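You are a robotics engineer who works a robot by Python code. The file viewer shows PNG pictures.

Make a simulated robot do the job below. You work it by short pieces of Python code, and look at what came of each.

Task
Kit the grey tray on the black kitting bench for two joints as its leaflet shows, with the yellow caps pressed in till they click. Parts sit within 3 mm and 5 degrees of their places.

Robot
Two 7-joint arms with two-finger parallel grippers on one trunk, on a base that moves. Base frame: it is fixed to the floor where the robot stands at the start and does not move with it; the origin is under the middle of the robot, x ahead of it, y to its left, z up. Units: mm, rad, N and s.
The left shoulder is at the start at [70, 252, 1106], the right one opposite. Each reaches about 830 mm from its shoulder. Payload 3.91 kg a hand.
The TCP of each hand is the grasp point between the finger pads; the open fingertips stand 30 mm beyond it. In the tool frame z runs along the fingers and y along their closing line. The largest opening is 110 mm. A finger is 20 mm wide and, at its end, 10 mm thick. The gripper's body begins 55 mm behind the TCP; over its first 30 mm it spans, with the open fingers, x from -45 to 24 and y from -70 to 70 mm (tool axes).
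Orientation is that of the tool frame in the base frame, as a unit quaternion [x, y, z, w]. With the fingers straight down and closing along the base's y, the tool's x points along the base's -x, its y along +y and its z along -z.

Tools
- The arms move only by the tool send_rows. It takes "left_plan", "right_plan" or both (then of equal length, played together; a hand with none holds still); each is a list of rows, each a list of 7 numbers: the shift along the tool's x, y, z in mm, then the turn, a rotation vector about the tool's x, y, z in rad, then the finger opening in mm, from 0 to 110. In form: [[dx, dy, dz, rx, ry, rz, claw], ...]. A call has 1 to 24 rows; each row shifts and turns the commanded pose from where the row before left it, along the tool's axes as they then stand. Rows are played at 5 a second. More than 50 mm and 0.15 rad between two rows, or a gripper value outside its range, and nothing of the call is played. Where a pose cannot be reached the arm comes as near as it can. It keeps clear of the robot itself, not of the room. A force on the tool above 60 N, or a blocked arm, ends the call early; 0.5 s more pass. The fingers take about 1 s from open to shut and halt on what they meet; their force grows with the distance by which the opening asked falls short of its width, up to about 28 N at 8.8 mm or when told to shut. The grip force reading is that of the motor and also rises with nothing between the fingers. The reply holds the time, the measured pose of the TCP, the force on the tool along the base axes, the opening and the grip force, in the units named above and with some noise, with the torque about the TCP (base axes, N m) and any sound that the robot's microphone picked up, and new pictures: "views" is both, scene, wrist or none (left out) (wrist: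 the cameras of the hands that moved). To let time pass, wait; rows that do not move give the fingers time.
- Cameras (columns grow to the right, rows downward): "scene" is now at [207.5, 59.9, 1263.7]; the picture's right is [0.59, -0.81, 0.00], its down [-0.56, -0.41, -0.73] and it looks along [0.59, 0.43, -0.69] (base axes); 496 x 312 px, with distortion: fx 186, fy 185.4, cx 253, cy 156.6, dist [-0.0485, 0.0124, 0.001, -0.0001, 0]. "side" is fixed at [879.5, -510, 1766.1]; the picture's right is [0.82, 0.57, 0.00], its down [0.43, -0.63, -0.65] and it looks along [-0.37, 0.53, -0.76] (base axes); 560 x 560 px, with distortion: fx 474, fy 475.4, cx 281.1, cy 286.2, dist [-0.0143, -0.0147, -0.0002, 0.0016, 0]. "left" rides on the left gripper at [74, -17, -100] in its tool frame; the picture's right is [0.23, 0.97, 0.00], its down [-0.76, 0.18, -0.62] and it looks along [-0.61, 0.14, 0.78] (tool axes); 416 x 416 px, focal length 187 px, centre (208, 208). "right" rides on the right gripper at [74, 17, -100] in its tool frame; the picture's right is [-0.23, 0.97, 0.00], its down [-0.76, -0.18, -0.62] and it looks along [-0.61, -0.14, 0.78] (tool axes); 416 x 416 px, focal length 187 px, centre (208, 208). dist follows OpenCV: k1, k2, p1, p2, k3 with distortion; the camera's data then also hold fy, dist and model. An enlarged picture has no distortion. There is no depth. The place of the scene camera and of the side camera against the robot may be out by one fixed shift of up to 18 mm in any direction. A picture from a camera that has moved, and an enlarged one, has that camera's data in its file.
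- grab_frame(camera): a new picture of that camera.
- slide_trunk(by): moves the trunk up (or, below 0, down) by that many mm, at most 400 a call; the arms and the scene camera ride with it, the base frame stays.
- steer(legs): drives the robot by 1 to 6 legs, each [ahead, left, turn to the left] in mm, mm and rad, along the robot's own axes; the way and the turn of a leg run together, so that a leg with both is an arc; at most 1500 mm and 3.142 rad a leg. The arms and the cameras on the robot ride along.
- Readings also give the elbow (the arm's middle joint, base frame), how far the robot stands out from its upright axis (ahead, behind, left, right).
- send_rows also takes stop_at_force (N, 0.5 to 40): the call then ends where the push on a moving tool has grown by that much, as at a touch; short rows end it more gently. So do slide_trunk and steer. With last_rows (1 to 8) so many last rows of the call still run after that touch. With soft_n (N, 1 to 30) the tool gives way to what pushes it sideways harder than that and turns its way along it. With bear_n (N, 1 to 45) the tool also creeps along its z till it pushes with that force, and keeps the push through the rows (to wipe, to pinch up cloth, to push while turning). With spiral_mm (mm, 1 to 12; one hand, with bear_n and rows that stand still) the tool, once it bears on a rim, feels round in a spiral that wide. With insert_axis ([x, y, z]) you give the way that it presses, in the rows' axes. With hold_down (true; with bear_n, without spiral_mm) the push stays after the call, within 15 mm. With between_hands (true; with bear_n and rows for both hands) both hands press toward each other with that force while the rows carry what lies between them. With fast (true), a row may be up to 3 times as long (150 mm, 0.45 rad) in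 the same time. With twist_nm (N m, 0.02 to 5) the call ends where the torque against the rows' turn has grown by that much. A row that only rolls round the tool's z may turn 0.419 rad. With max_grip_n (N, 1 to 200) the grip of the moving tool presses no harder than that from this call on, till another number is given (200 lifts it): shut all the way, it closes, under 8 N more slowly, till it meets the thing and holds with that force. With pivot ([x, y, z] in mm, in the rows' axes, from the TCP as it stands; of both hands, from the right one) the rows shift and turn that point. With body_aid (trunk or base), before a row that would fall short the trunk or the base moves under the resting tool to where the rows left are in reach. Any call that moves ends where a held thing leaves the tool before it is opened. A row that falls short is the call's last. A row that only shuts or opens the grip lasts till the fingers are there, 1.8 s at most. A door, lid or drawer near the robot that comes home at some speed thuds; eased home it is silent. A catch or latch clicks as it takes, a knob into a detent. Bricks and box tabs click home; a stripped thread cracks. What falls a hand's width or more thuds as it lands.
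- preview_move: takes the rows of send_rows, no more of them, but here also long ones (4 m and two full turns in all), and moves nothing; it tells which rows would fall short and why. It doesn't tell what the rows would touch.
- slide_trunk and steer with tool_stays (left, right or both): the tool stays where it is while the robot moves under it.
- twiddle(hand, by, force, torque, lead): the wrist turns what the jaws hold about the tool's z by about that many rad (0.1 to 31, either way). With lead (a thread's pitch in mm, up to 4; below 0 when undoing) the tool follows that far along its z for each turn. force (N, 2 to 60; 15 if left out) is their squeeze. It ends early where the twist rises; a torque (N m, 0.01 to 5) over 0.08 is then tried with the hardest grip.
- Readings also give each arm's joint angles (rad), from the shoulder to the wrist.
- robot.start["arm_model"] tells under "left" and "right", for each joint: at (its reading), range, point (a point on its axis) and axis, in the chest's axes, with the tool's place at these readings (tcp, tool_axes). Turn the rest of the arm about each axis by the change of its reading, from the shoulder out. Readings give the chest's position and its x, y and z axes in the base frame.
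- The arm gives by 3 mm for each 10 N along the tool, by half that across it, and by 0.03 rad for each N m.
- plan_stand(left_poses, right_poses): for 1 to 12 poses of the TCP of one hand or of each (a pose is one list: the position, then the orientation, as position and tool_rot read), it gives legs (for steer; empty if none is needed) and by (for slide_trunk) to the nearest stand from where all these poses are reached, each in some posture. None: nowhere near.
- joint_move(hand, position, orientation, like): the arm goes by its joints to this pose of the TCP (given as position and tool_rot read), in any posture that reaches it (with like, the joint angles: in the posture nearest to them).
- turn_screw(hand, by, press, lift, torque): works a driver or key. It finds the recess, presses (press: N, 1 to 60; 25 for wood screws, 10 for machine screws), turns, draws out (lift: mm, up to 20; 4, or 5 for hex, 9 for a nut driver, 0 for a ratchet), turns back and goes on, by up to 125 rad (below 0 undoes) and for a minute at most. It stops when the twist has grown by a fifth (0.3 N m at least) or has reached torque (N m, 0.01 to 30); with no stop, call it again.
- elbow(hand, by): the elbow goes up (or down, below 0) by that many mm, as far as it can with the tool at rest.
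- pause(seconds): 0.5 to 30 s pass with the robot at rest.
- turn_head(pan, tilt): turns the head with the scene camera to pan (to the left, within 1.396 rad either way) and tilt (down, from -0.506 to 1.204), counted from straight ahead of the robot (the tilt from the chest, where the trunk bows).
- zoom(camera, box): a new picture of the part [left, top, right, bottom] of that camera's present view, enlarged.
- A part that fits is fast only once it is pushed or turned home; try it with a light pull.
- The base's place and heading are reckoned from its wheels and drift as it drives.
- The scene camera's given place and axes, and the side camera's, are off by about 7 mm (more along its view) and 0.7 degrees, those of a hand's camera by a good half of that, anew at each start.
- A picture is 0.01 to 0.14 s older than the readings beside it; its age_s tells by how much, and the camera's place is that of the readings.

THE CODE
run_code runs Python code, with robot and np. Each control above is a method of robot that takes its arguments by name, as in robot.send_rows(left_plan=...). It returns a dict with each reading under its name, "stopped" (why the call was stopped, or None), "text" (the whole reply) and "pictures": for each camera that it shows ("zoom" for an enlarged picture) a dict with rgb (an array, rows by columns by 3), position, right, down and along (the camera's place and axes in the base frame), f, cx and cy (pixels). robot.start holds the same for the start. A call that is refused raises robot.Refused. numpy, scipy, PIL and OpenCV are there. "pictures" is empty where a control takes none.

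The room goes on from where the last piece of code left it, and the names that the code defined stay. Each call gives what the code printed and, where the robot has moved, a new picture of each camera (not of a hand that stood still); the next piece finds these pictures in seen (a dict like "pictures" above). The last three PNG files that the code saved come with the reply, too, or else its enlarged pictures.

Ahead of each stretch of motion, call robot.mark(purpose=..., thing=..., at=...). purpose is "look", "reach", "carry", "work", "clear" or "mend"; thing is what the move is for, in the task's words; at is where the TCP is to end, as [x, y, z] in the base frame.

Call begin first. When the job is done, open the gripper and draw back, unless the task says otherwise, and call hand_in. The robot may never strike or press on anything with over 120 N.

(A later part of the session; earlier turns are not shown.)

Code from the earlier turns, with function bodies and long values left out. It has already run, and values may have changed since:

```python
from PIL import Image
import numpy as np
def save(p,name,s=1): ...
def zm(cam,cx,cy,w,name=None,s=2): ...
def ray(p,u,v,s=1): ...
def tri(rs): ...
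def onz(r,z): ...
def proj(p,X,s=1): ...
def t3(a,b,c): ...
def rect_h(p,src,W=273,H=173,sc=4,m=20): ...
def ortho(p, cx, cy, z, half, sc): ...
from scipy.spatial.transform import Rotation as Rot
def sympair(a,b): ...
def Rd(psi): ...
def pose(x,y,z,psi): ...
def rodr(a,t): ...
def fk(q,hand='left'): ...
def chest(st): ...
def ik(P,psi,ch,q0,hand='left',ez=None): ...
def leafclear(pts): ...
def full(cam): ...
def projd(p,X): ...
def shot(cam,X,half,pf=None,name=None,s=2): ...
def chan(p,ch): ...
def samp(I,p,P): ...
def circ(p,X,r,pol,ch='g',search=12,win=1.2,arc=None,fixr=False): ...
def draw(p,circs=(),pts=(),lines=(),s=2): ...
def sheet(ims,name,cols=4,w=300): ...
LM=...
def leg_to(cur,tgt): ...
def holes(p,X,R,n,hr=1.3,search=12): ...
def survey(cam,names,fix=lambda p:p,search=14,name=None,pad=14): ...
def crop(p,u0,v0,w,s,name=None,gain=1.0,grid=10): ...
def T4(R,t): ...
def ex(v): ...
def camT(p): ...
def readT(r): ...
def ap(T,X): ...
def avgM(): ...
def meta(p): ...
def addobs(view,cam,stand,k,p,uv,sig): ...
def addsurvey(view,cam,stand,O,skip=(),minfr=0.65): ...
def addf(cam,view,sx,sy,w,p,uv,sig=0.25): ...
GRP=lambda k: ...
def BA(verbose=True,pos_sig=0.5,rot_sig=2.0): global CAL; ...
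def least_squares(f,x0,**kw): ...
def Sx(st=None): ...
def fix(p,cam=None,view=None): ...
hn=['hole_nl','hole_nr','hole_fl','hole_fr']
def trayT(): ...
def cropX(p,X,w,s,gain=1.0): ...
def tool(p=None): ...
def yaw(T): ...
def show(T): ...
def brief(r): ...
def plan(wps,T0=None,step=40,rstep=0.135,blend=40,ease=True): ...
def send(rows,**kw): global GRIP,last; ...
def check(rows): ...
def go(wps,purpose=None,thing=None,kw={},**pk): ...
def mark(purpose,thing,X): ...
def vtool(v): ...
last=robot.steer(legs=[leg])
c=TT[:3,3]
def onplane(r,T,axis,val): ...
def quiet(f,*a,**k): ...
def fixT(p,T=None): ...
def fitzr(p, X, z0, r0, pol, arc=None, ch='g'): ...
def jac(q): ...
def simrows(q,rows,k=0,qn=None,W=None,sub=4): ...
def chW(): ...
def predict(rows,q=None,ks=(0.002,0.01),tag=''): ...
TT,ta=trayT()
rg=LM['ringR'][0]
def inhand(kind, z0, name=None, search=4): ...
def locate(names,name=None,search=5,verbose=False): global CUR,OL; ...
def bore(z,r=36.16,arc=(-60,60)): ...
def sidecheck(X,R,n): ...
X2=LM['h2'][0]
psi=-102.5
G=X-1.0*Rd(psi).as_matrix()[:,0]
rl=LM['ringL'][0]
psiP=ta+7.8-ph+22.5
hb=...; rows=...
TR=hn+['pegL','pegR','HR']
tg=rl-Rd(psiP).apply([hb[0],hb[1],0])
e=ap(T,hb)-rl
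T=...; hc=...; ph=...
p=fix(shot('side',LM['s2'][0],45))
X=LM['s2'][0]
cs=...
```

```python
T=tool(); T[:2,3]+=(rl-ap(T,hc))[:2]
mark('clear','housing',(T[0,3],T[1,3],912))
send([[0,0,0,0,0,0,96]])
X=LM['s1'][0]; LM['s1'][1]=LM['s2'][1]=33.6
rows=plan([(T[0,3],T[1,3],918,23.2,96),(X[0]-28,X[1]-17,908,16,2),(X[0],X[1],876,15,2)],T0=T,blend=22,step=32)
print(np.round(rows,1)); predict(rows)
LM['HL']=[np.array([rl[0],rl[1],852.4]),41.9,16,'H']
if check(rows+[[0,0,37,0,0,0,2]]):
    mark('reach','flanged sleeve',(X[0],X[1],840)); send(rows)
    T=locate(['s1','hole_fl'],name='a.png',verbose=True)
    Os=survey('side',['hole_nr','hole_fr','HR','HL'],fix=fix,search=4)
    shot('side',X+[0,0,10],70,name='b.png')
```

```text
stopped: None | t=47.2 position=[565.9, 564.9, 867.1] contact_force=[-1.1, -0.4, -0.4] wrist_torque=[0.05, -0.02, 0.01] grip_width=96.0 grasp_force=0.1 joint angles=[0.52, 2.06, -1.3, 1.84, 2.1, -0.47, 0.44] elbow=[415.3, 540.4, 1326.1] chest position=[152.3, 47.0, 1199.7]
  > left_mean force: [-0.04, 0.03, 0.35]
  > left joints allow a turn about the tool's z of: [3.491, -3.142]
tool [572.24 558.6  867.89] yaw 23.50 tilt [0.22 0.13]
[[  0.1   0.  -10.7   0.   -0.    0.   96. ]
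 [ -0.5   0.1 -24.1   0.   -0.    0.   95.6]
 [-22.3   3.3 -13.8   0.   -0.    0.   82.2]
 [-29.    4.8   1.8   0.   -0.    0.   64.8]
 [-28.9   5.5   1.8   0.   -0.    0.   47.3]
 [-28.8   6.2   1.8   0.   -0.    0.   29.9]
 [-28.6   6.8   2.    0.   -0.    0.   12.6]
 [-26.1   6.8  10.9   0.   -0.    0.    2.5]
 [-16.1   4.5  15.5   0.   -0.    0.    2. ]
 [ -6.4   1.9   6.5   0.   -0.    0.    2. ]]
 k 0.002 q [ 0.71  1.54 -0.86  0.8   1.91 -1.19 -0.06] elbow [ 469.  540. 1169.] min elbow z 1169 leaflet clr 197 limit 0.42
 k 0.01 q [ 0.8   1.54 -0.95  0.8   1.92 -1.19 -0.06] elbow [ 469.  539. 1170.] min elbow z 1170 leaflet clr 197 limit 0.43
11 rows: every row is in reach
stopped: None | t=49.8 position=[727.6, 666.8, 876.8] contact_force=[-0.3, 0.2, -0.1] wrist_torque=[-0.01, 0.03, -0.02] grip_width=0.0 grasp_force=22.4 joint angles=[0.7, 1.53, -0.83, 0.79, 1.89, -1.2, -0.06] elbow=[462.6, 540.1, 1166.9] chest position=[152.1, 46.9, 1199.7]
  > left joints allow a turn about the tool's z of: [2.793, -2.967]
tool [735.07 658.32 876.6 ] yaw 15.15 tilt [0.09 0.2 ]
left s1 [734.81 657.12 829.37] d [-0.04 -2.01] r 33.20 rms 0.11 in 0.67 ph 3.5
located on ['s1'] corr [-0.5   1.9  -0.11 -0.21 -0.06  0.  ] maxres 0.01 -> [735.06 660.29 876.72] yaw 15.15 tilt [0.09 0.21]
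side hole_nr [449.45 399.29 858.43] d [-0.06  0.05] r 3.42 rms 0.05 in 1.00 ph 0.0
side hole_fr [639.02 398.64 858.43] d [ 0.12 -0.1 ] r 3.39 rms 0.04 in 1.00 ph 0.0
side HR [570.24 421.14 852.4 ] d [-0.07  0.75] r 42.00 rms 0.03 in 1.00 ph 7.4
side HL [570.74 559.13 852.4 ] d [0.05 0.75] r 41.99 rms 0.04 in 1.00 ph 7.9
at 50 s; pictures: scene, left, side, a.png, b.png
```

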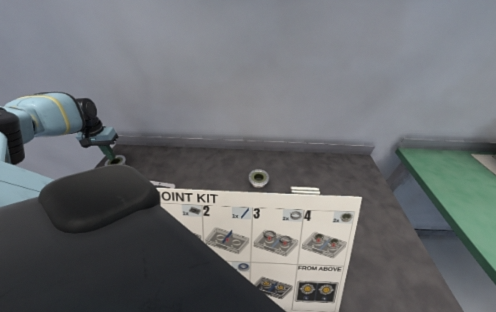

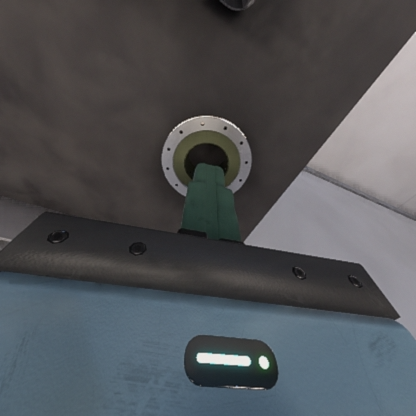

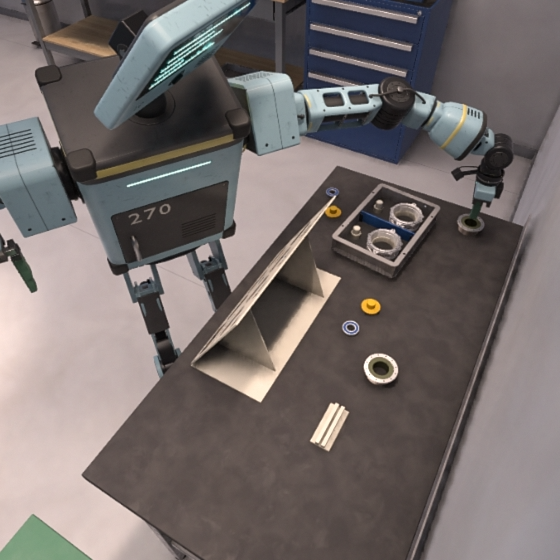

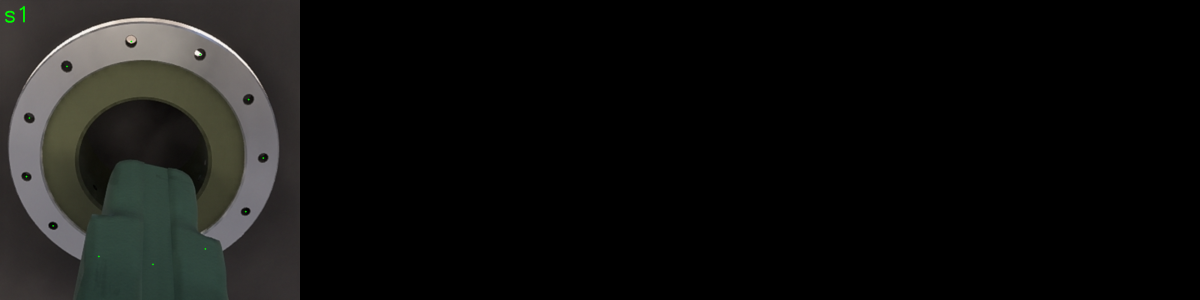

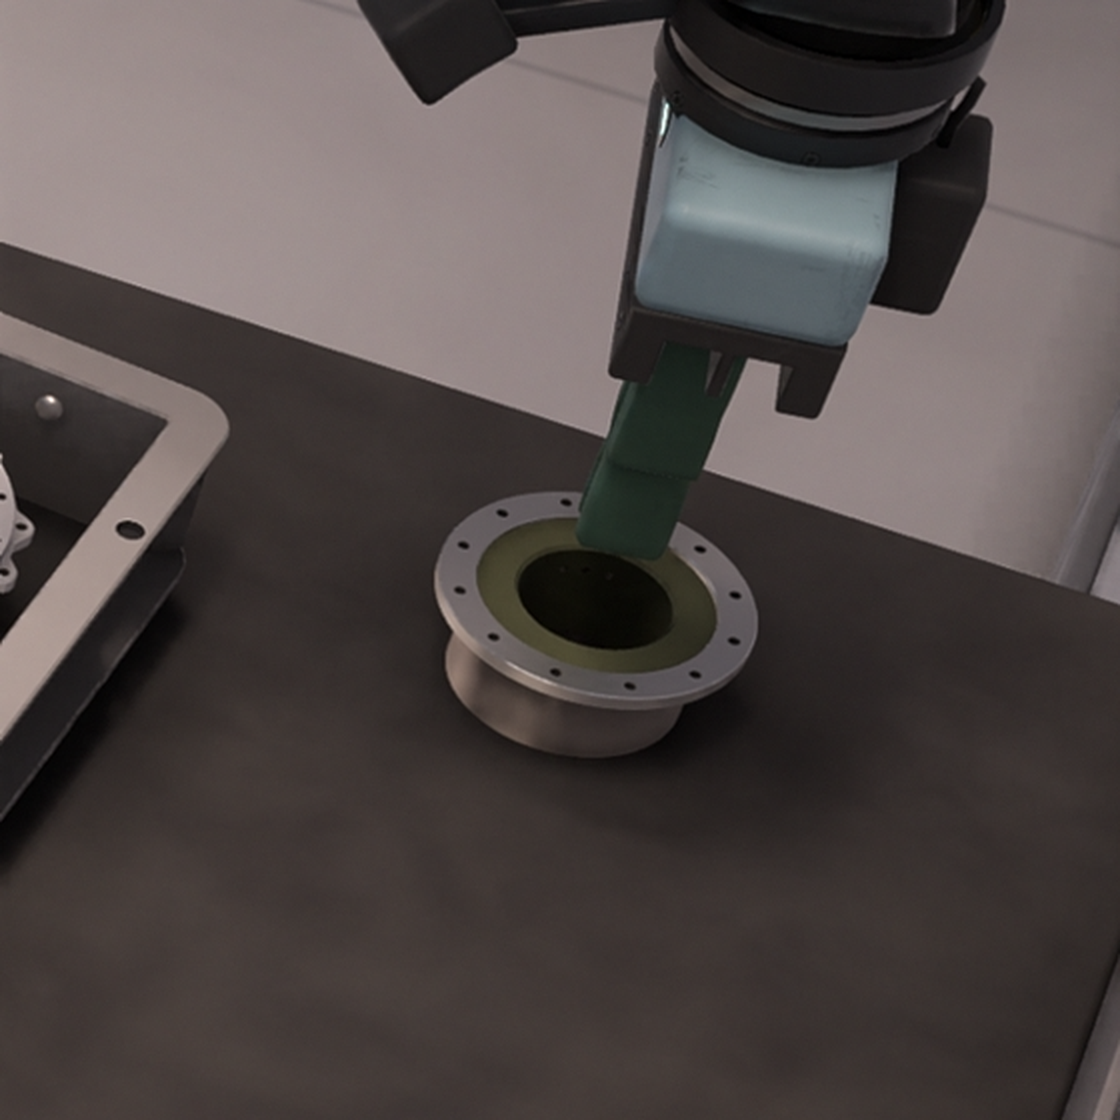

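```python
LM['HR'][0][2]=LM['HL'][0][2]=851.9; LM['HR'][1]=LM['HL'][1]=42.0
rows=plan([(X[0],X[1],864,15,0),(X[0],X[1],840,15,0)],T0=T,step=12,blend=4)
for r in rows: r[6]=0.
send(rows+[[0,0,0,0,0,0,22]])
hc,ph=inhand('s',10.6,'a.png')
shot('side',X+[0,0,10],70,name='b.png')
```

```text
stopped: None | t=55.8 position=[728.2, 665.2, 839.3] contact_force=[0.5, 0.7, 0.7] wrist_torque=[-0.03, -0.02, 0.01] grip_width=13.5 grasp_force=0.1 joint angles=[0.71, 1.44, -0.82, 0.69, 1.86, -1.18, -0.12] elbow=[470.4, 534.2, 1137.4] chest position=[152.4, 47.1, 1199.7]
  > left joints allow a turn about the tool's z of: [2.793, -2.967]
tool [735.13 658.2  839.07] yaw 14.67 tilt [ 0.17 -0.31]
in hand at given z [-0.57 -0.19 10.6 ] by size [-0.28 -0.25 10.14] r 33.74 rms 0.16 in 0.67 ph 19.29
at 57 s; pictures: scene, left, side, a.png, b.png
```

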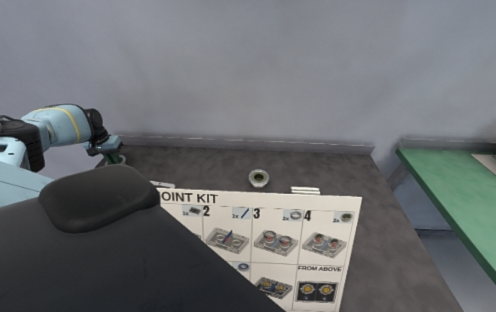

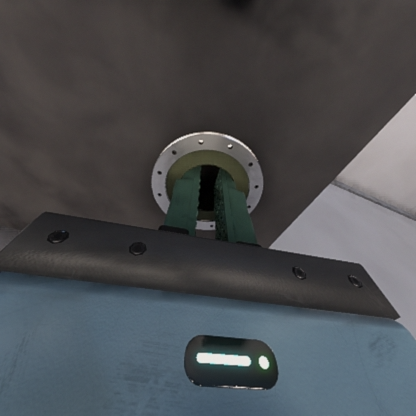

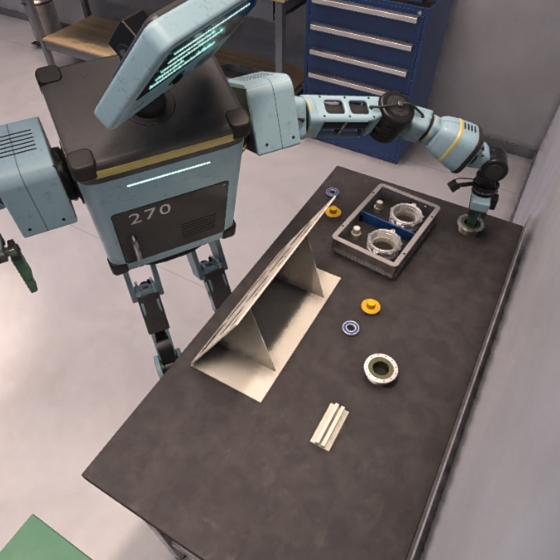

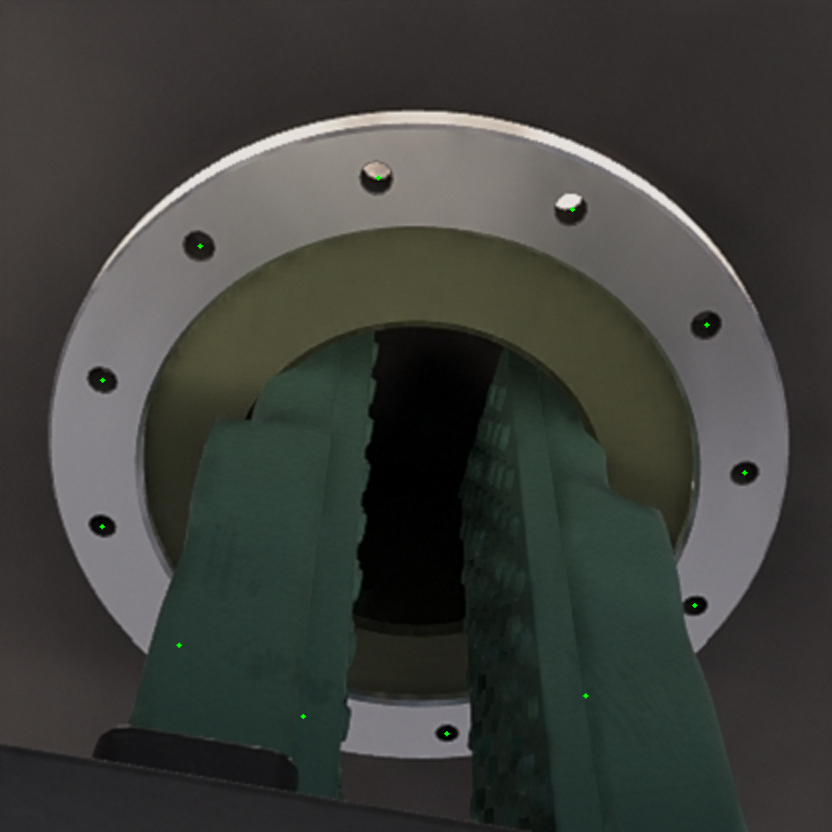

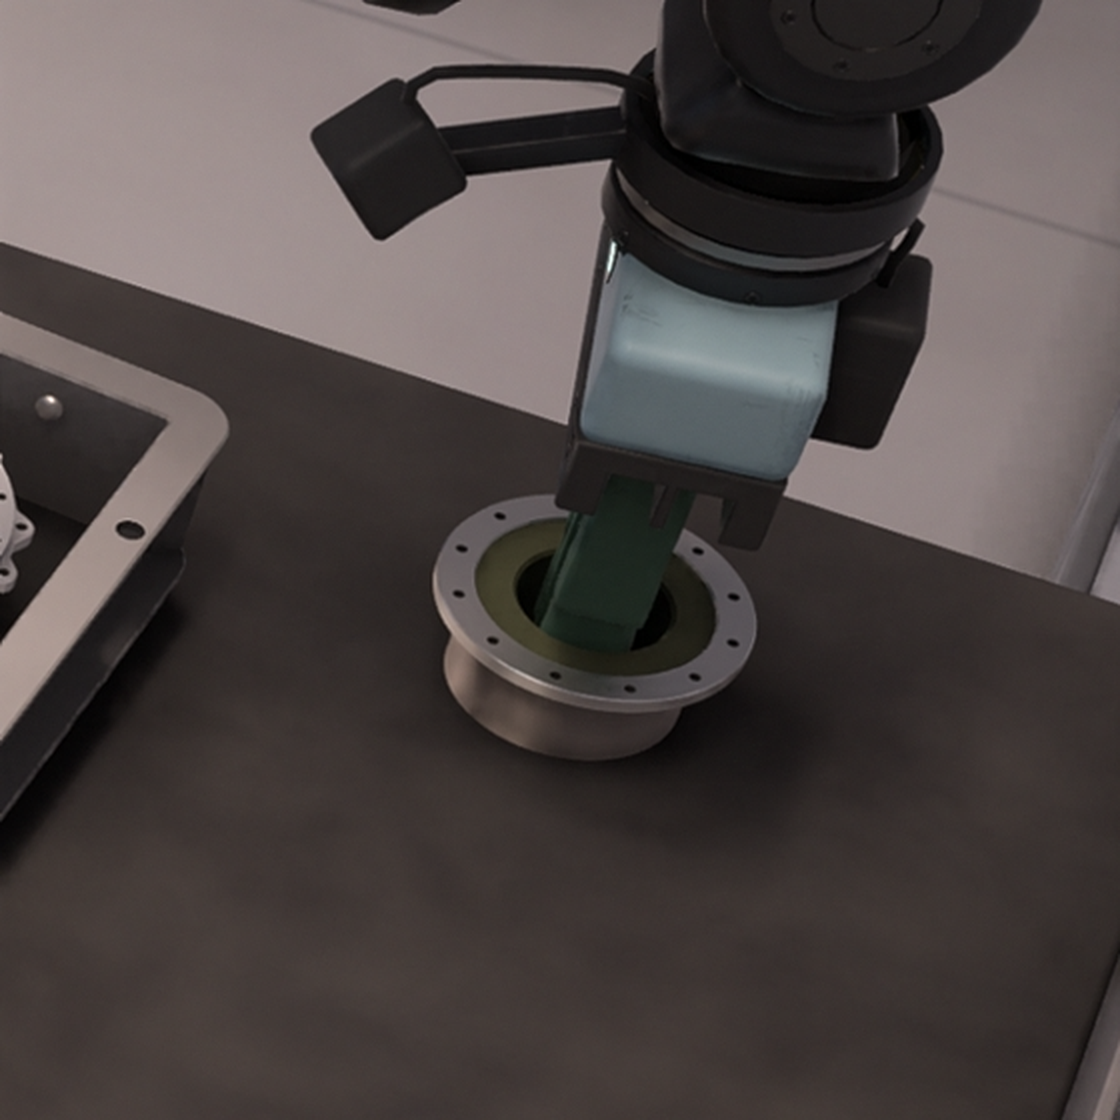

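```python
mark('carry','flanged sleeve',(rl[0],rl[1],858))
send([[0,0,-d,0,0,0,22] for d in (3,5,4)])
hc,ph=inhand('s',10.2)
shot('side',X+[0,0,10],70,name='b.png')
```

```text
stopped: None | t=58.0 position=[728.0, 665.0, 850.4] contact_force=[0.1, 0.1, -2.2] wrist_torque=[0.0, -0.02, 0.0] grip_width=13.6 grasp_force=0.0 joint angles=[0.7, 1.47, -0.81, 0.73, 1.87, -1.19, -0.1] elbow=[466.6, 535.0, 1148.5] chest position=[152.5, 47.2, 1199.7]
  > left joints allow a turn about the tool's z of: [2.793, -2.967]
tool [734.37 657.74 850.98] yaw 14.72 tilt [ 0.16 -0.27]
in hand at given z [-0.33 -0.23 10.2 ] by size [-0.32 -0.24 10.17] r 33.61 rms 0.16 in 0.67 ph 19.29
at 59 s; pictures: scene, left, side, b.png
```

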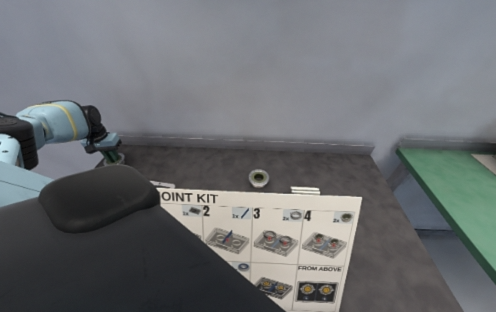

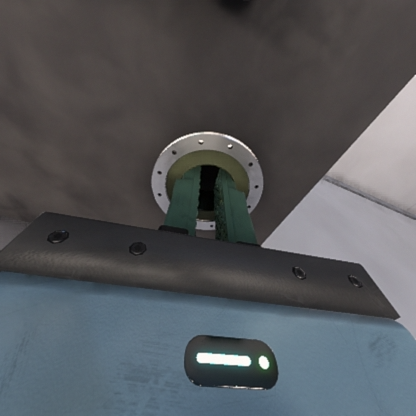

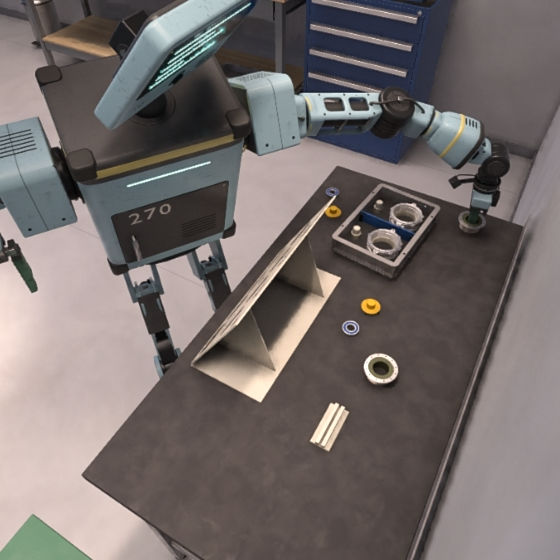

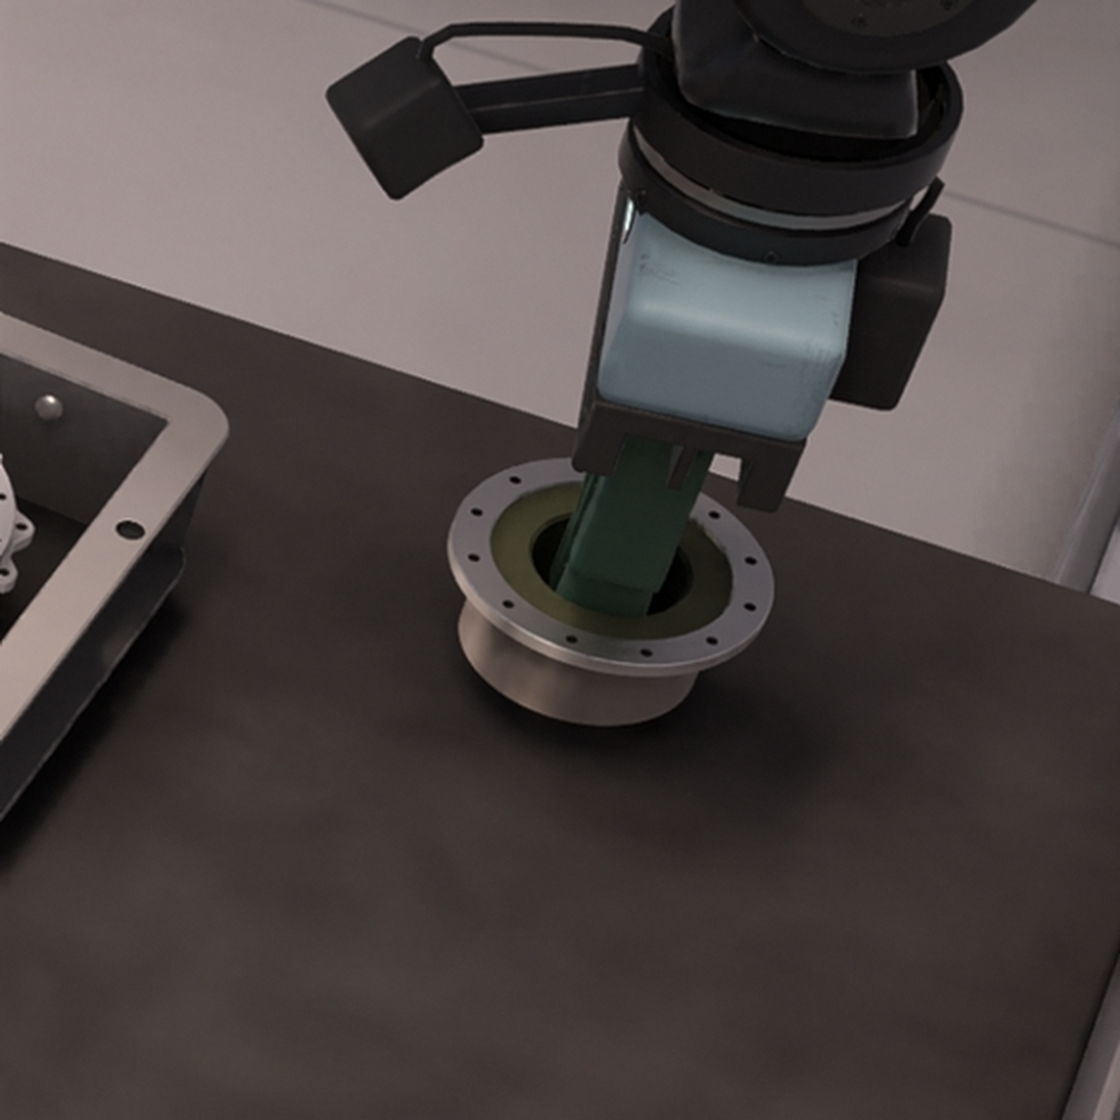

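```python
psiP=12.3+ta-ph+30; tg=rl-Rd(psiP).apply([hc[0],hc[1],0]); T=tool()
rows=plan([(T[0,3]-4,T[1,3]-2,916,16,22),(tg[0]+6,tg[1]+3,918,psiP),(tg[0],tg[1],898,psiP)],blend=30,step=30); predict(rows)
TR=hn+['pegL','pegR','HR','HL']
if check(rows):
    send(rows); hc,ph=inhand('s',10.2); T=locate(TR,name='a.png',verbose=True); sidecheck(ap(T,hc),33.6,12)
    print('offset',ap(T,hc+[0,0,28.8])-rl)
    shot('side',[c[0],c[1]+20,860],105,name='b.png')
```

```text
k 0.002 q [ 0.6   2.13 -1.32  1.88  2.12 -0.54  0.42] elbow [ 400.  537. 1342.] min elbow z 1155 leaflet clr 192 limit 0.42
 k 0.01 q [ 0.68  2.12 -1.35  1.88  2.05 -0.58  0.46] elbow [ 390.  544. 1336.] min elbow z 1155 leaflet clr 192 limit 0.43
11 rows: every row is in reach
stopped: None | t=63.6 position=[564.7, 564.7, 899.3] contact_force=[0.3, 1.3, -2.2] wrist_torque=[-0.02, -0.04, 0.01] grip_width=13.5 grasp_force=0.0 joint angles=[0.57, 2.14, -1.31, 1.89, 2.13, -0.52, 0.4] elbow=[393.9, 537.0, 1346.5] chest position=[152.6, 47.3, 1199.7]
  > left joints allow a turn about the tool's z of: [3.491, -3.142]
tool [568.9  559.6  896.84] yaw 22.67 tilt [0.27 0.25]
in hand at given z [-0.44 -0.13 10.2 ] by size [-0.43 -0.13 10.19] r 33.60 rms 0.19 in 0.67 ph 19.19
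left hole_nl [449.98 579.07 858.43] d [-0.02 -1.07] r 3.44 rms 0.03 in 1.00 ph 0.0
left hole_fl [641.46 580.19 858.43] d [2.12 0.62] r 6.47 rms 0.10 in 0.33 ph 0.0
left pegL [482.91 558.36 854.11] d [-0.85 -0.2 ] r 8.18 rms 0.08 in 0.51 ph 0.0
left HR [569.12 421.18 851.9 ] d [-1.2   0.79] r 41.67 rms 0.02 in 0.44 ph 7.4
left HL [569.66 557.97 851.9 ] d [-1.03 -0.4 ] r 41.65 rms 0.19 in 0.56 ph 7.9
located on ['hole_nl', 'HR', 'HL'] corr [-0.98 -0.01 -1.09  0.4   4.38  0.48] maxres 0.20 -> [569.94 559.8  897.97] yaw 22.63 tilt [0.  0.1]
side sees [570.04 560.69 887.78] d [-0.35  0.82] r 33.70 rms 0.28 in 0.83 ph 12.17
offset [-0.3   1.54 24.04]
at 66 s; pictures: scene, left, side, a.png, b.png
```

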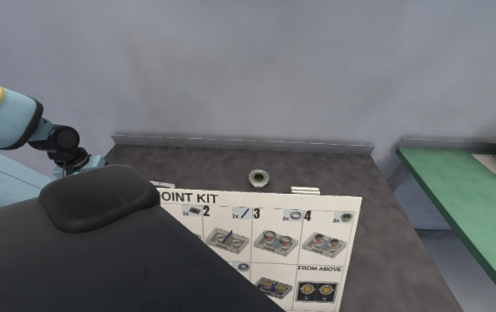

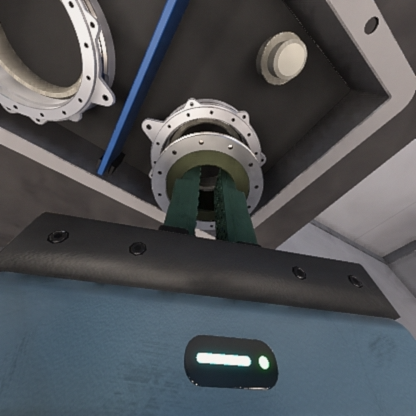

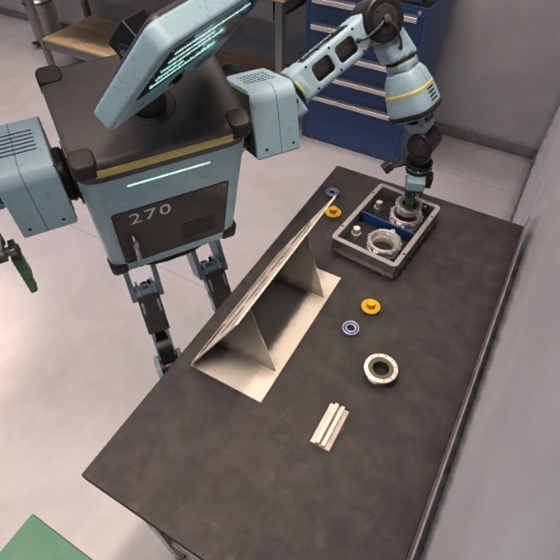

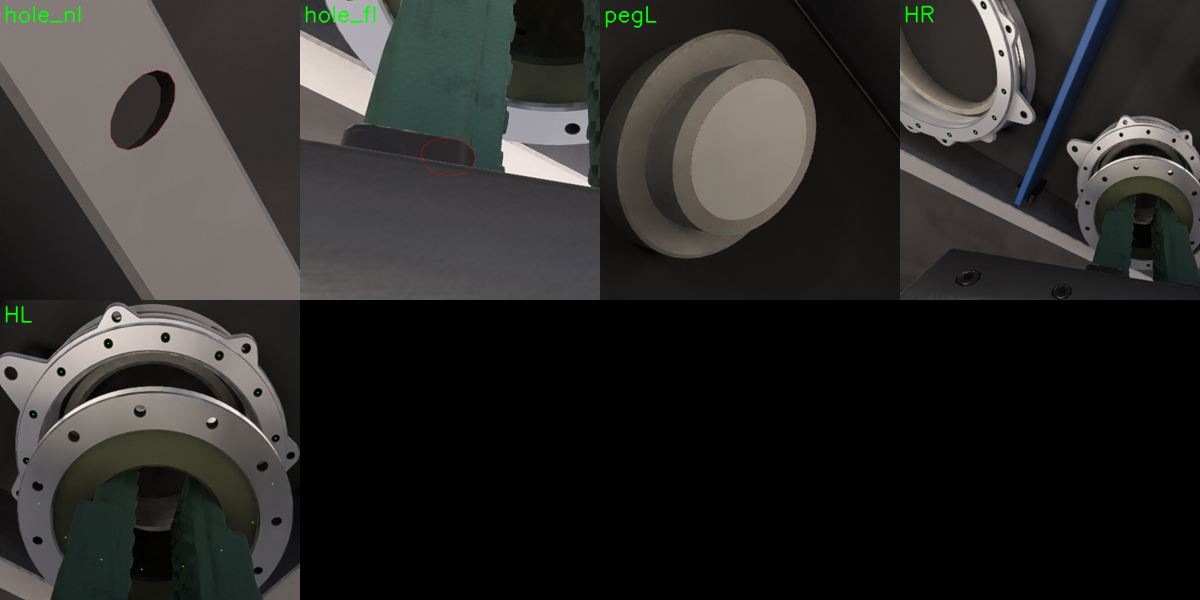

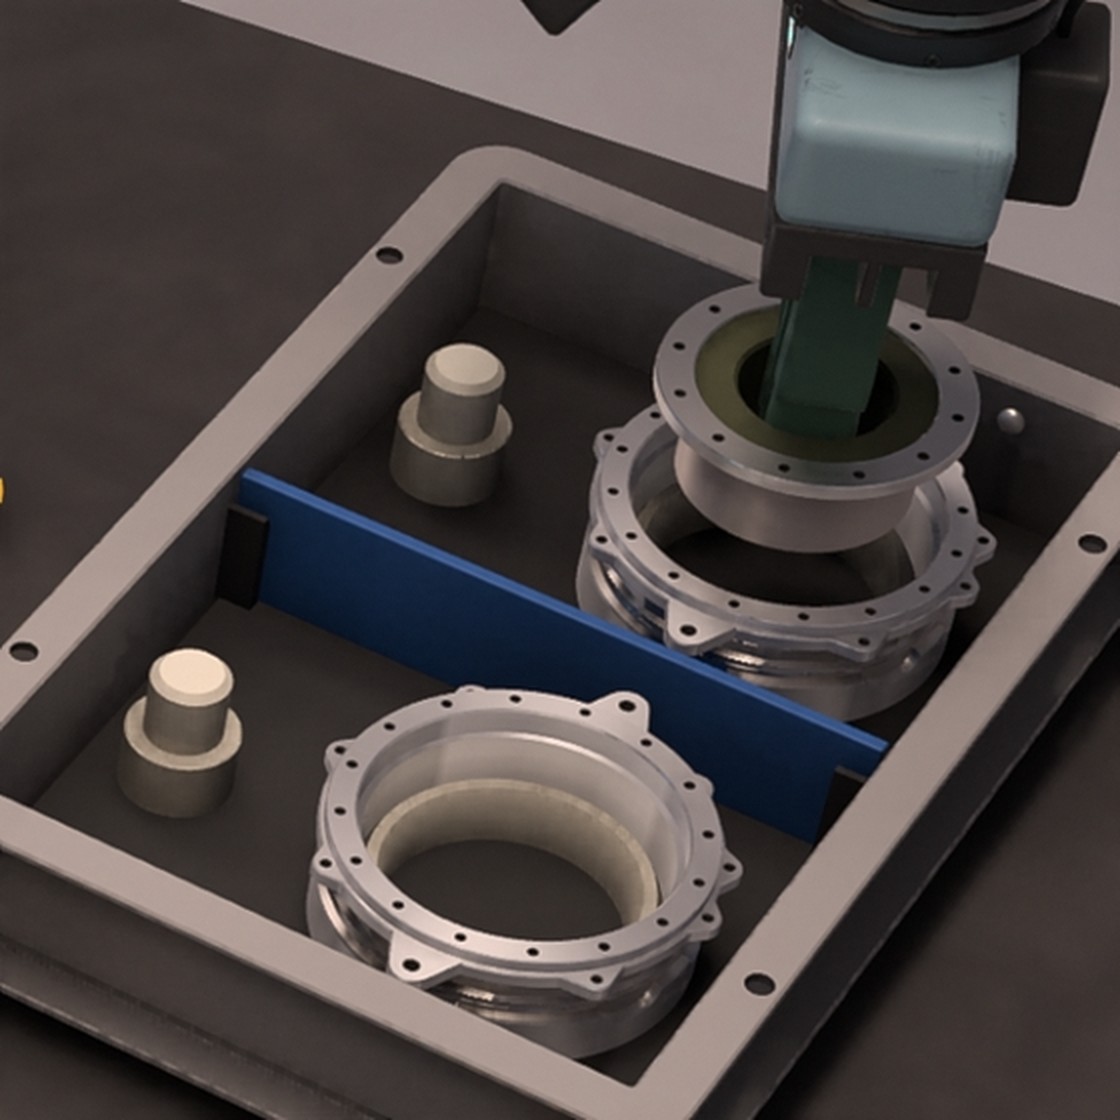

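```python
tg=rl-Rd(psiP).apply([hc[0],hc[1],0])
send(plan([(tg[0],tg[1],878,psiP,22)],T0=T,step=10))
T=locate(['hole_nl','pegL','HL'],verbose=True); e=ap(T,hc+[0,0,28.8])-rl; print('offset',e); sidecheck(ap(T,hc),33.6,12)
if np.linalg.norm(e[:2])<1.8 and len(OL)>=2:
    send(plan([(tg[0],tg[1],873,psiP,22),(tg[0],tg[1],854.5,psiP,22)],T0=T,step=4,blend=1,ease=False),stop_at_force=7)
    T=locate(['pegL','HL','HR']); hc,ph=inhand('s',10.2); print('sleeve top',ap(T,hc),'phase',(yaw(T)+ph-ta)%30); sidecheck(ap(T,hc),33.6,12)
shot('side',[rl[0],rl[1],855],70,name='b.png')
```

```text
stopped: None | t=68.9 position=[567.8, 563.0, 876.3] contact_force=[0.2, -0.7, -2.0] wrist_torque=[0.06, 0.04, -0.01] grip_width=13.6 grasp_force=0.0 joint angles=[0.54, 2.09, -1.3, 1.86, 2.1, -0.48, 0.45] elbow=[406.1, 537.8, 1332.9] chest position=[152.6, 47.1, 1199.7]
  > left joints allow a turn about the tool's z of: [3.491, -3.142]
tool [571.39 555.77 877.25] yaw 23.11 tilt [0.2  0.22]
left hole_nl [449.87 578.72 858.43] d [-0.13 -1.41] r 3.47 rms 0.03 in 0.62 ph 0.0
left pegL [483.15 557.75 854.11] d [-0.6  -0.81] r 8.14 rms 0.08 in 0.52 ph 0.0
left HL [570.56 557.44 851.9 ] d [-0.13 -0.93] r 42.10 rms 0.06 in 0.50 ph 7.9
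located on ['hole_nl', 'HL'] corr [-0.55  0.84  0.04 -0.48  0.87  2.89] maxres 0.04 -> [571.37 556.75 877.42] yaw 22.92 tilt [0.14 0.23]
offset [ 1.23 -1.41  3.5 ]
side sees [572.04 557.9  867.23] d [0.19 1.06] r 33.72 rms 0.25 in 0.83 ph 12.58
at 70 s; pictures: scene, left, side, b.png
```

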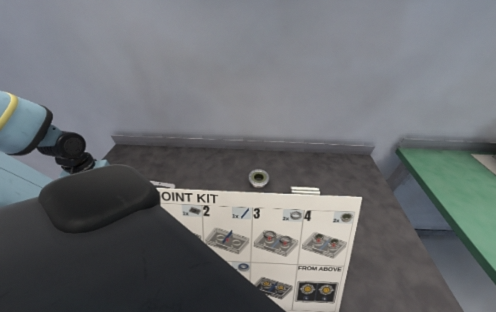

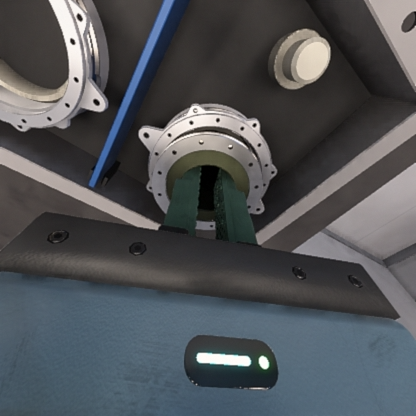

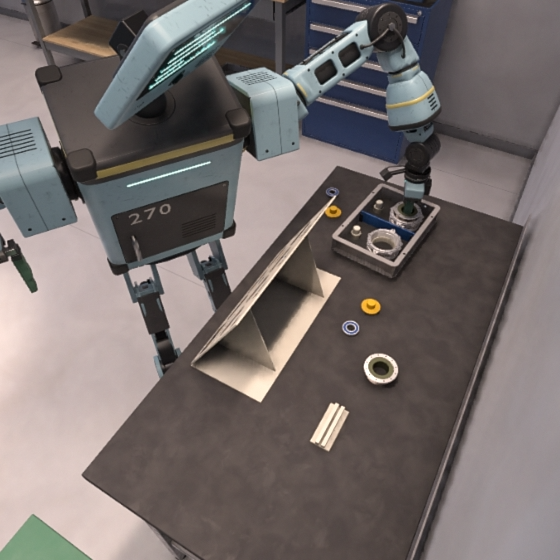

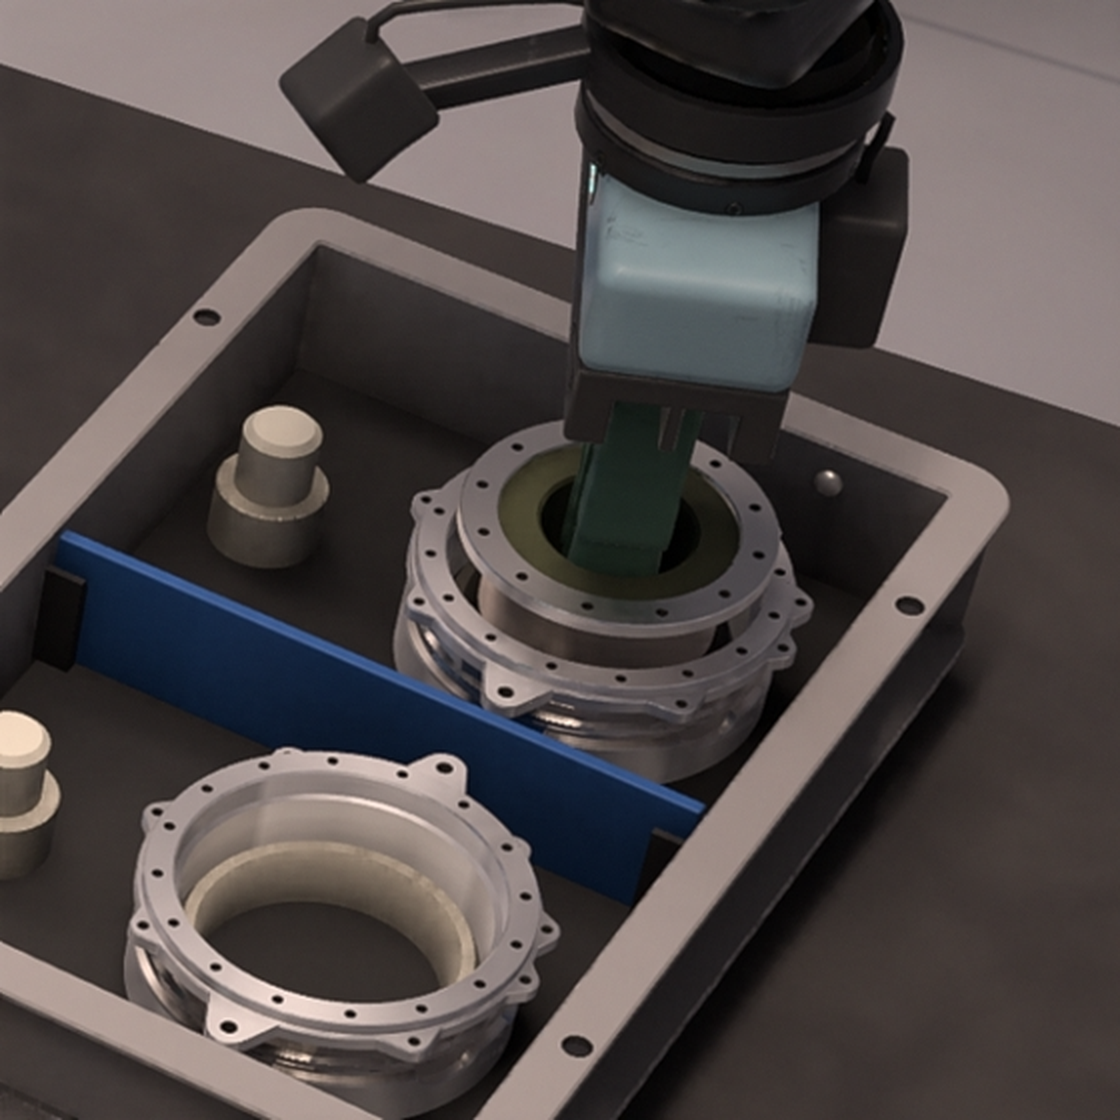

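```python
def wrow(T,d,g): return [*map(float,T[:3,:3].T@np.array(d,float)),0,0,0,g]
rows=[wrow(T,[-1.05,0.75,-3],22)]+[wrow(T,[0,0,-4],22)]*5
send(rows,stop_at_force=7)
T=locate(['HL','HR']); hc,ph=inhand('s',10.2); print('sleeve top',ap(T,hc),'phase',(yaw(T)+ph-ta)%30); sidecheck(ap(T,hc),33.6,12)
shot('side',[rl[0],rl[1],855],70,name='b.png')
```

```text
stopped: stopped in row 6 (left hand): the force on the tool changed by as much as was asked; the commanded pose now lies on the row's line, as far along as the tool got | t=74.3 position=[565.8, 563.8, 859.6] contact_force=[-0.4, 1.2, 0.2] wrist_torque=[-0.1, 0.0, 0.03] grip_width=13.6 grasp_force=0.0 joint angles=[0.52, 2.04, -1.31, 1.84, 2.08, -0.45, 0.46] elbow=[414.6, 541.6, 1319.9] chest position=[152.3, 46.9, 1199.7]
  > left joints allow a turn about the tool's z of: [3.491, -3.142]
  > stopped in row 6 (left hand): the force on the tool changed by as much as was asked; the commanded pose now lies on the row's line, as far along as the tool got
tool [569.36 556.83 860.15] yaw 23.13 tilt [0.13 0.05]
located on ['HL'] corr [-0.81  0.82 -0.18 -0.02 -0.02 -0.  ] maxres 0.01 -> [569.84 557.93 860.31] yaw 23.16 tilt [0.12 0.05]
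in hand at given z [-0.34 -0.22 10.2 ] by size [-0.38 -0.21 10.27] r 33.58 rms 0.15 in 0.75 ph 19.11
sleeve top [570.3  557.89 850.04] phase 12.419895241943067
side sees [570.58 558.13 850.04] d [0.28 0.24] r 33.65 rms 0.16 in 0.83 ph 12.46
at 76 s; pictures: scene, left, side, b.png
```

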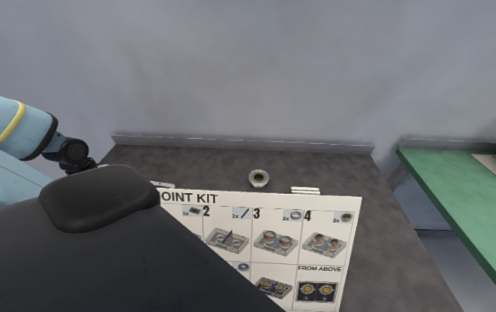

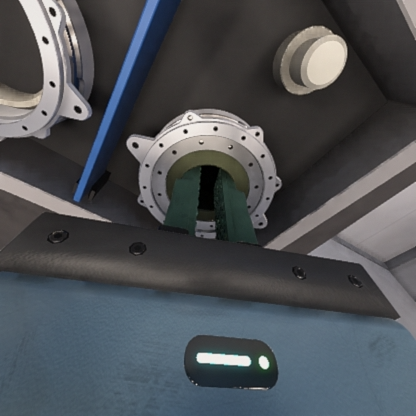

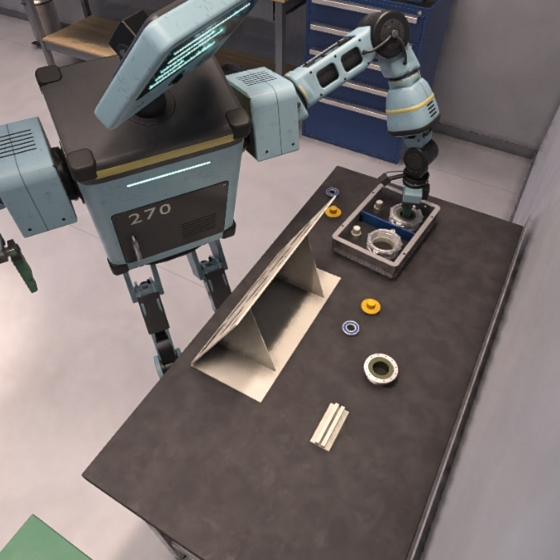

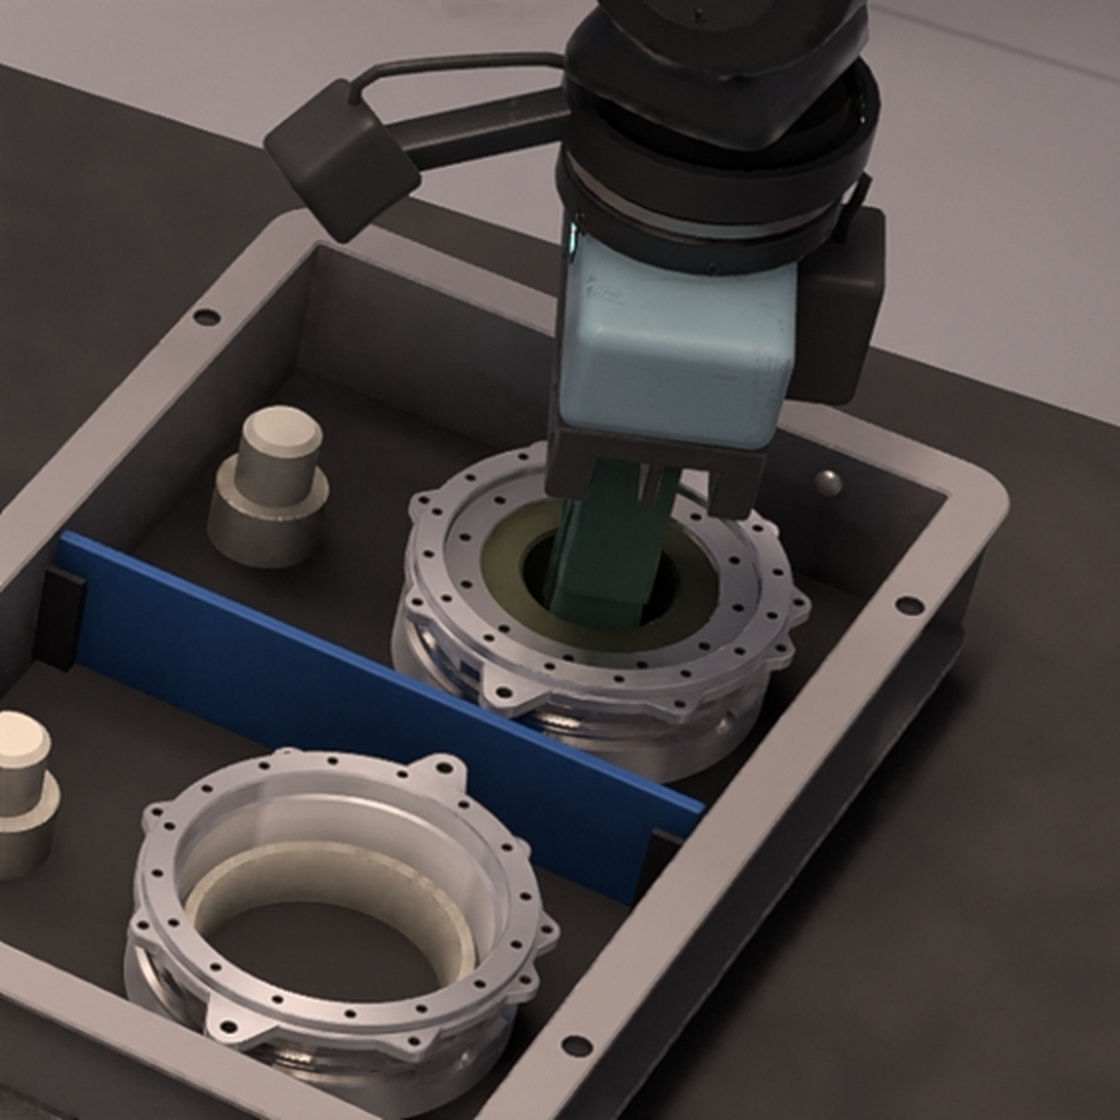

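```python
p=fix(shot('side',LM['HR'][0],50)); X=LM['HR'][0]
cs=[fitzr(p,X,851.9,38.3,1,arc=(40,170)),fitzr(p,X,845.5,36.3,-1,arc=(40,170))]
p2=fix(shot('side',LM['s2'][0],45)); q=cropX(p2,LM['s2'][0]+[10,-36,0],80,7); q1=cropX(p,X+[-10,36,-3],80,7)
Image.fromarray(np.hstack([draw(q,[(LM['s2'][0],37.7),(LM['s2'][0]-[0,0,4],37.7)],s=1),draw(q1,[(X,38.3),(X-[0,0,6],38.3)],s=1)])).save('a.png')
X=LM['s2'][0]; T=CUR
def swivel(q,dz):
    q=np.array(q,float); C,CA=chW(); z0=(CA@fk(q)[0][3]+C)[2]; _,t0,R0=fk(q); zp=z0
    for i in range(400):
        J,pts,t,R=jac(q); n=np.linalg.svd(J)[2][-1]
        g=(CA@(fk(q+1e-3*n)[0][3]-pts[3]))[2]/1e-3
        if abs(g)<5: break
        q=q+0.01*n*np.sign(g*dz)
        J,pts,t,R=jac(q); q=q+np.linalg.pinv(J)@np.r_[(t0-t)/1000,Rot.from_matrix(R0@R.T).as_rotvec()]
        if abs((CA@fk(q)[0][3]+C)[2]-z0)>=abs(dz): break
    return q
r0=plan([(T[0,3],T[1,3],912,23,0)],T0=T); q1=predict(r0); T1=T4(Rd(23).as_matrix(),[T[0,3],T[1,3],912])
r1=plan([(680,330,915,-5,0),(X[0],X[1]+10,905,-20,0),(X[0],X[1],840,-20,0)],T0=T1)
C,CA=chW()
for dz in (0,8,15,30):
    q=swivel(q1,dz) if dz else q1; print(dz,q,CA@fk(q)[0][3]+C); predict(r1,q,ks=(0.002,0.01))
# elbow raised half way
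for mid in [(660,400,915,0),(690,330,915,-5)]:
  ra=plan([(T[0,3],T[1,3],915,23,0),mid],T0=T); qa=predict(ra,tag='mid')
  rb=plan([(X[0],X[1]+10,905,-20,0),(X[0],X[1],840,-20,0)],T0=T4(Rd(mid[3]).as_matrix(),mid[:3]))
  for dz in (80,150):
    q=swivel(qa,dz); print(dz,q,CA@fk(q)[0][3]+C); predict(rb,q)
```

```text
z 850.86 r 39.83 lateral 0.34 rms 0.20 in 0.67
z 846.16 r 37.93 lateral 0.16 rms 0.08 in 0.77
 k 0.002 q [ 0.61  2.17 -1.31  1.9   2.14 -0.56  0.4 ] elbow [ 394.  533. 1353.] min elbow z 1328 leaflet clr 229 limit 0.40
 k 0.01 q [ 0.65  2.16 -1.32  1.9   2.1  -0.58  0.43] elbow [ 389.  537. 1349.] min elbow z 1327 leaflet clr 229 limit 0.40
0 [ 0.61  2.17 -1.31  1.9   2.14 -0.56  0.4 ] [ 394.09  532.87 1352.93]
 k 0.002 q [-1.03  2.54  0.7   1.42  1.91 -0.85  0.78] elbow [ 619.  280. 1223.] min elbow z 1223 leaflet clr 142 limit 0.03
 k 0.01 q [ 1.1   0.57 -0.68  1.42  0.84 -1.75  0.6 ] elbow [552. 306. 995.] min elbow z 995 leaflet clr 29 limit 0.13
8 [ 0.5   2.19 -1.27  1.9   2.25 -0.5   0.32] [ 408.39  521.73 1361.08]
 k 0.002 q [-1.02  2.54  0.68  1.42  1.92 -0.84  0.78] elbow [ 619.  281. 1224.] min elbow z 1224 leaflet clr 143 limit 0.03
 k 0.01 q [-1.03  2.54  0.7   1.42  1.91 -0.85  0.78] elbow [ 619.  280. 1222.] min elbow z 1222 leaflet clr 142 limit 0.03
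15 [ 0.39  2.21 -1.24  1.9   2.4  -0.45  0.22] [ 423.54  509.4  1368.02]
 k 0.002 q [-1.02  2.54  0.68  1.42  1.93 -0.84  0.78] elbow [ 619.  281. 1225.] min elbow z 1225 leaflet clr 143 limit 0.03
 k 0.01 q [-1.03  2.54  0.69  1.42  1.91 -0.85  0.78] elbow [ 619.  281. 1223.] min elbow z 1223 leaflet clr 142 limit 0.03
30 [ 0.12  2.27 -1.17  1.9   2.92 -0.36 -0.22] [ 464.26  473.73 1378.33]
 k 0.002 q [-1.02  2.54  0.68  1.42  1.93 -0.84  0.78] elbow [ 619.  281. 1225.] min elbow z 1225 leaflet clr 143 limit 0.03
 k 0.01 q [-1.02  2.54  0.68  1.42  1.92 -0.84  0.78] elbow [ 619.  281. 1224.] min elbow z 1224 leaflet clr 143 limit 0.03
mid k 0.002 q [ 0.28  1.98 -0.59  1.95  1.78 -0.82  0.67] elbow [ 463.  520. 1308.] min elbow z 1308 leaflet clr 222 limit 0.41
mid k 0.01 q [ 0.44  1.9  -0.66  1.95  1.7  -0.93  0.7 ] elbow [ 451.  536. 1285.] min elbow z 1285 leaflet clr 221 limit 0.42
80 [-0.26  2.48 -0.61  1.95  2.89 -0.33 -0.14] [ 535.09  374.32 1384.83]
 k 0.002 q [-1.02  2.54  0.68  1.42  1.92 -0.84  0.78] elbow [ 619.  281. 1224.] min elbow z 1224 leaflet clr 143 limit 0.03
 k 0.01 q [-1.02  2.54  0.69  1.42  1.92 -0.85  0.78] elbow [ 619.  281. 1224.] min elbow z 1224 leaflet clr 142 limit 0.03
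150 [-0.26  2.48 -0.61  1.95  2.89 -0.33 -0.14] [ 535.09  374.32 1384.83]
 k 0.002 q [-1.02  2.54  0.68  1.42  1.92 -0.84  0.78] elbow [ 619.  281. 1224.] min elbow z 1224 leaflet clr 143 limit 0.03
 k 0.01 q [-1.02  2.54  0.69  1.42  1.92 -0.85  0.78] elbow [ 619.  281. 1224.] min elbow z 1224 leaflet clr 142 limit 0.03
mid k 0.002 q [-0.11  1.89 -0.05  1.91  1.69 -0.98  0.77] elbow [ 500.  505. 1272.] min elbow z 1272 leaflet clr 208 limit 0.40
mid k 0.01 q [ 0.38  1.47 -0.22  1.91  1.41 -1.42  0.76] elbow [ 468.  538. 1153.] min elbow z 1153 leaflet clr 193 limit 0.41
80 [-0.23  2.28 -0.26  1.91  2.11 -0.58  0.58] [ 532.2   420.5  1352.84]
 k 0.002 q [-1.02  2.54  0.68  1.42  1.92 -0.84  0.78] elbow [ 619.  281. 1224.] min elbow z 1224 leaflet clr 143 limit 0.03
 k 0.01 q [-1.02  2.54  0.69  1.42  1.92 -0.85  0.78] elbow [ 619.  281. 1223.] min elbow z 1223 leaflet clr 142 limit 0.03
150 [-0.38  2.6  -0.43  1.91  2.92 -0.36 -0.07] [ 554.87  325.35 1381.13]
 k 0.002 q [-1.02  2.54  0.68  1.42  1.93 -0.84  0.78] elbow [ 619.  281. 1224.] min elbow z 1224 leaflet clr 143 limit 0.03
 k 0.01 q [-1.02  2.54  0.69  1.42  1.92 -0.85  0.78] elbow [ 619.  281. 1224.] min elbow z 1224 leaflet clr 142 limit 0.03
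at 78 s; pictures: a.png
```

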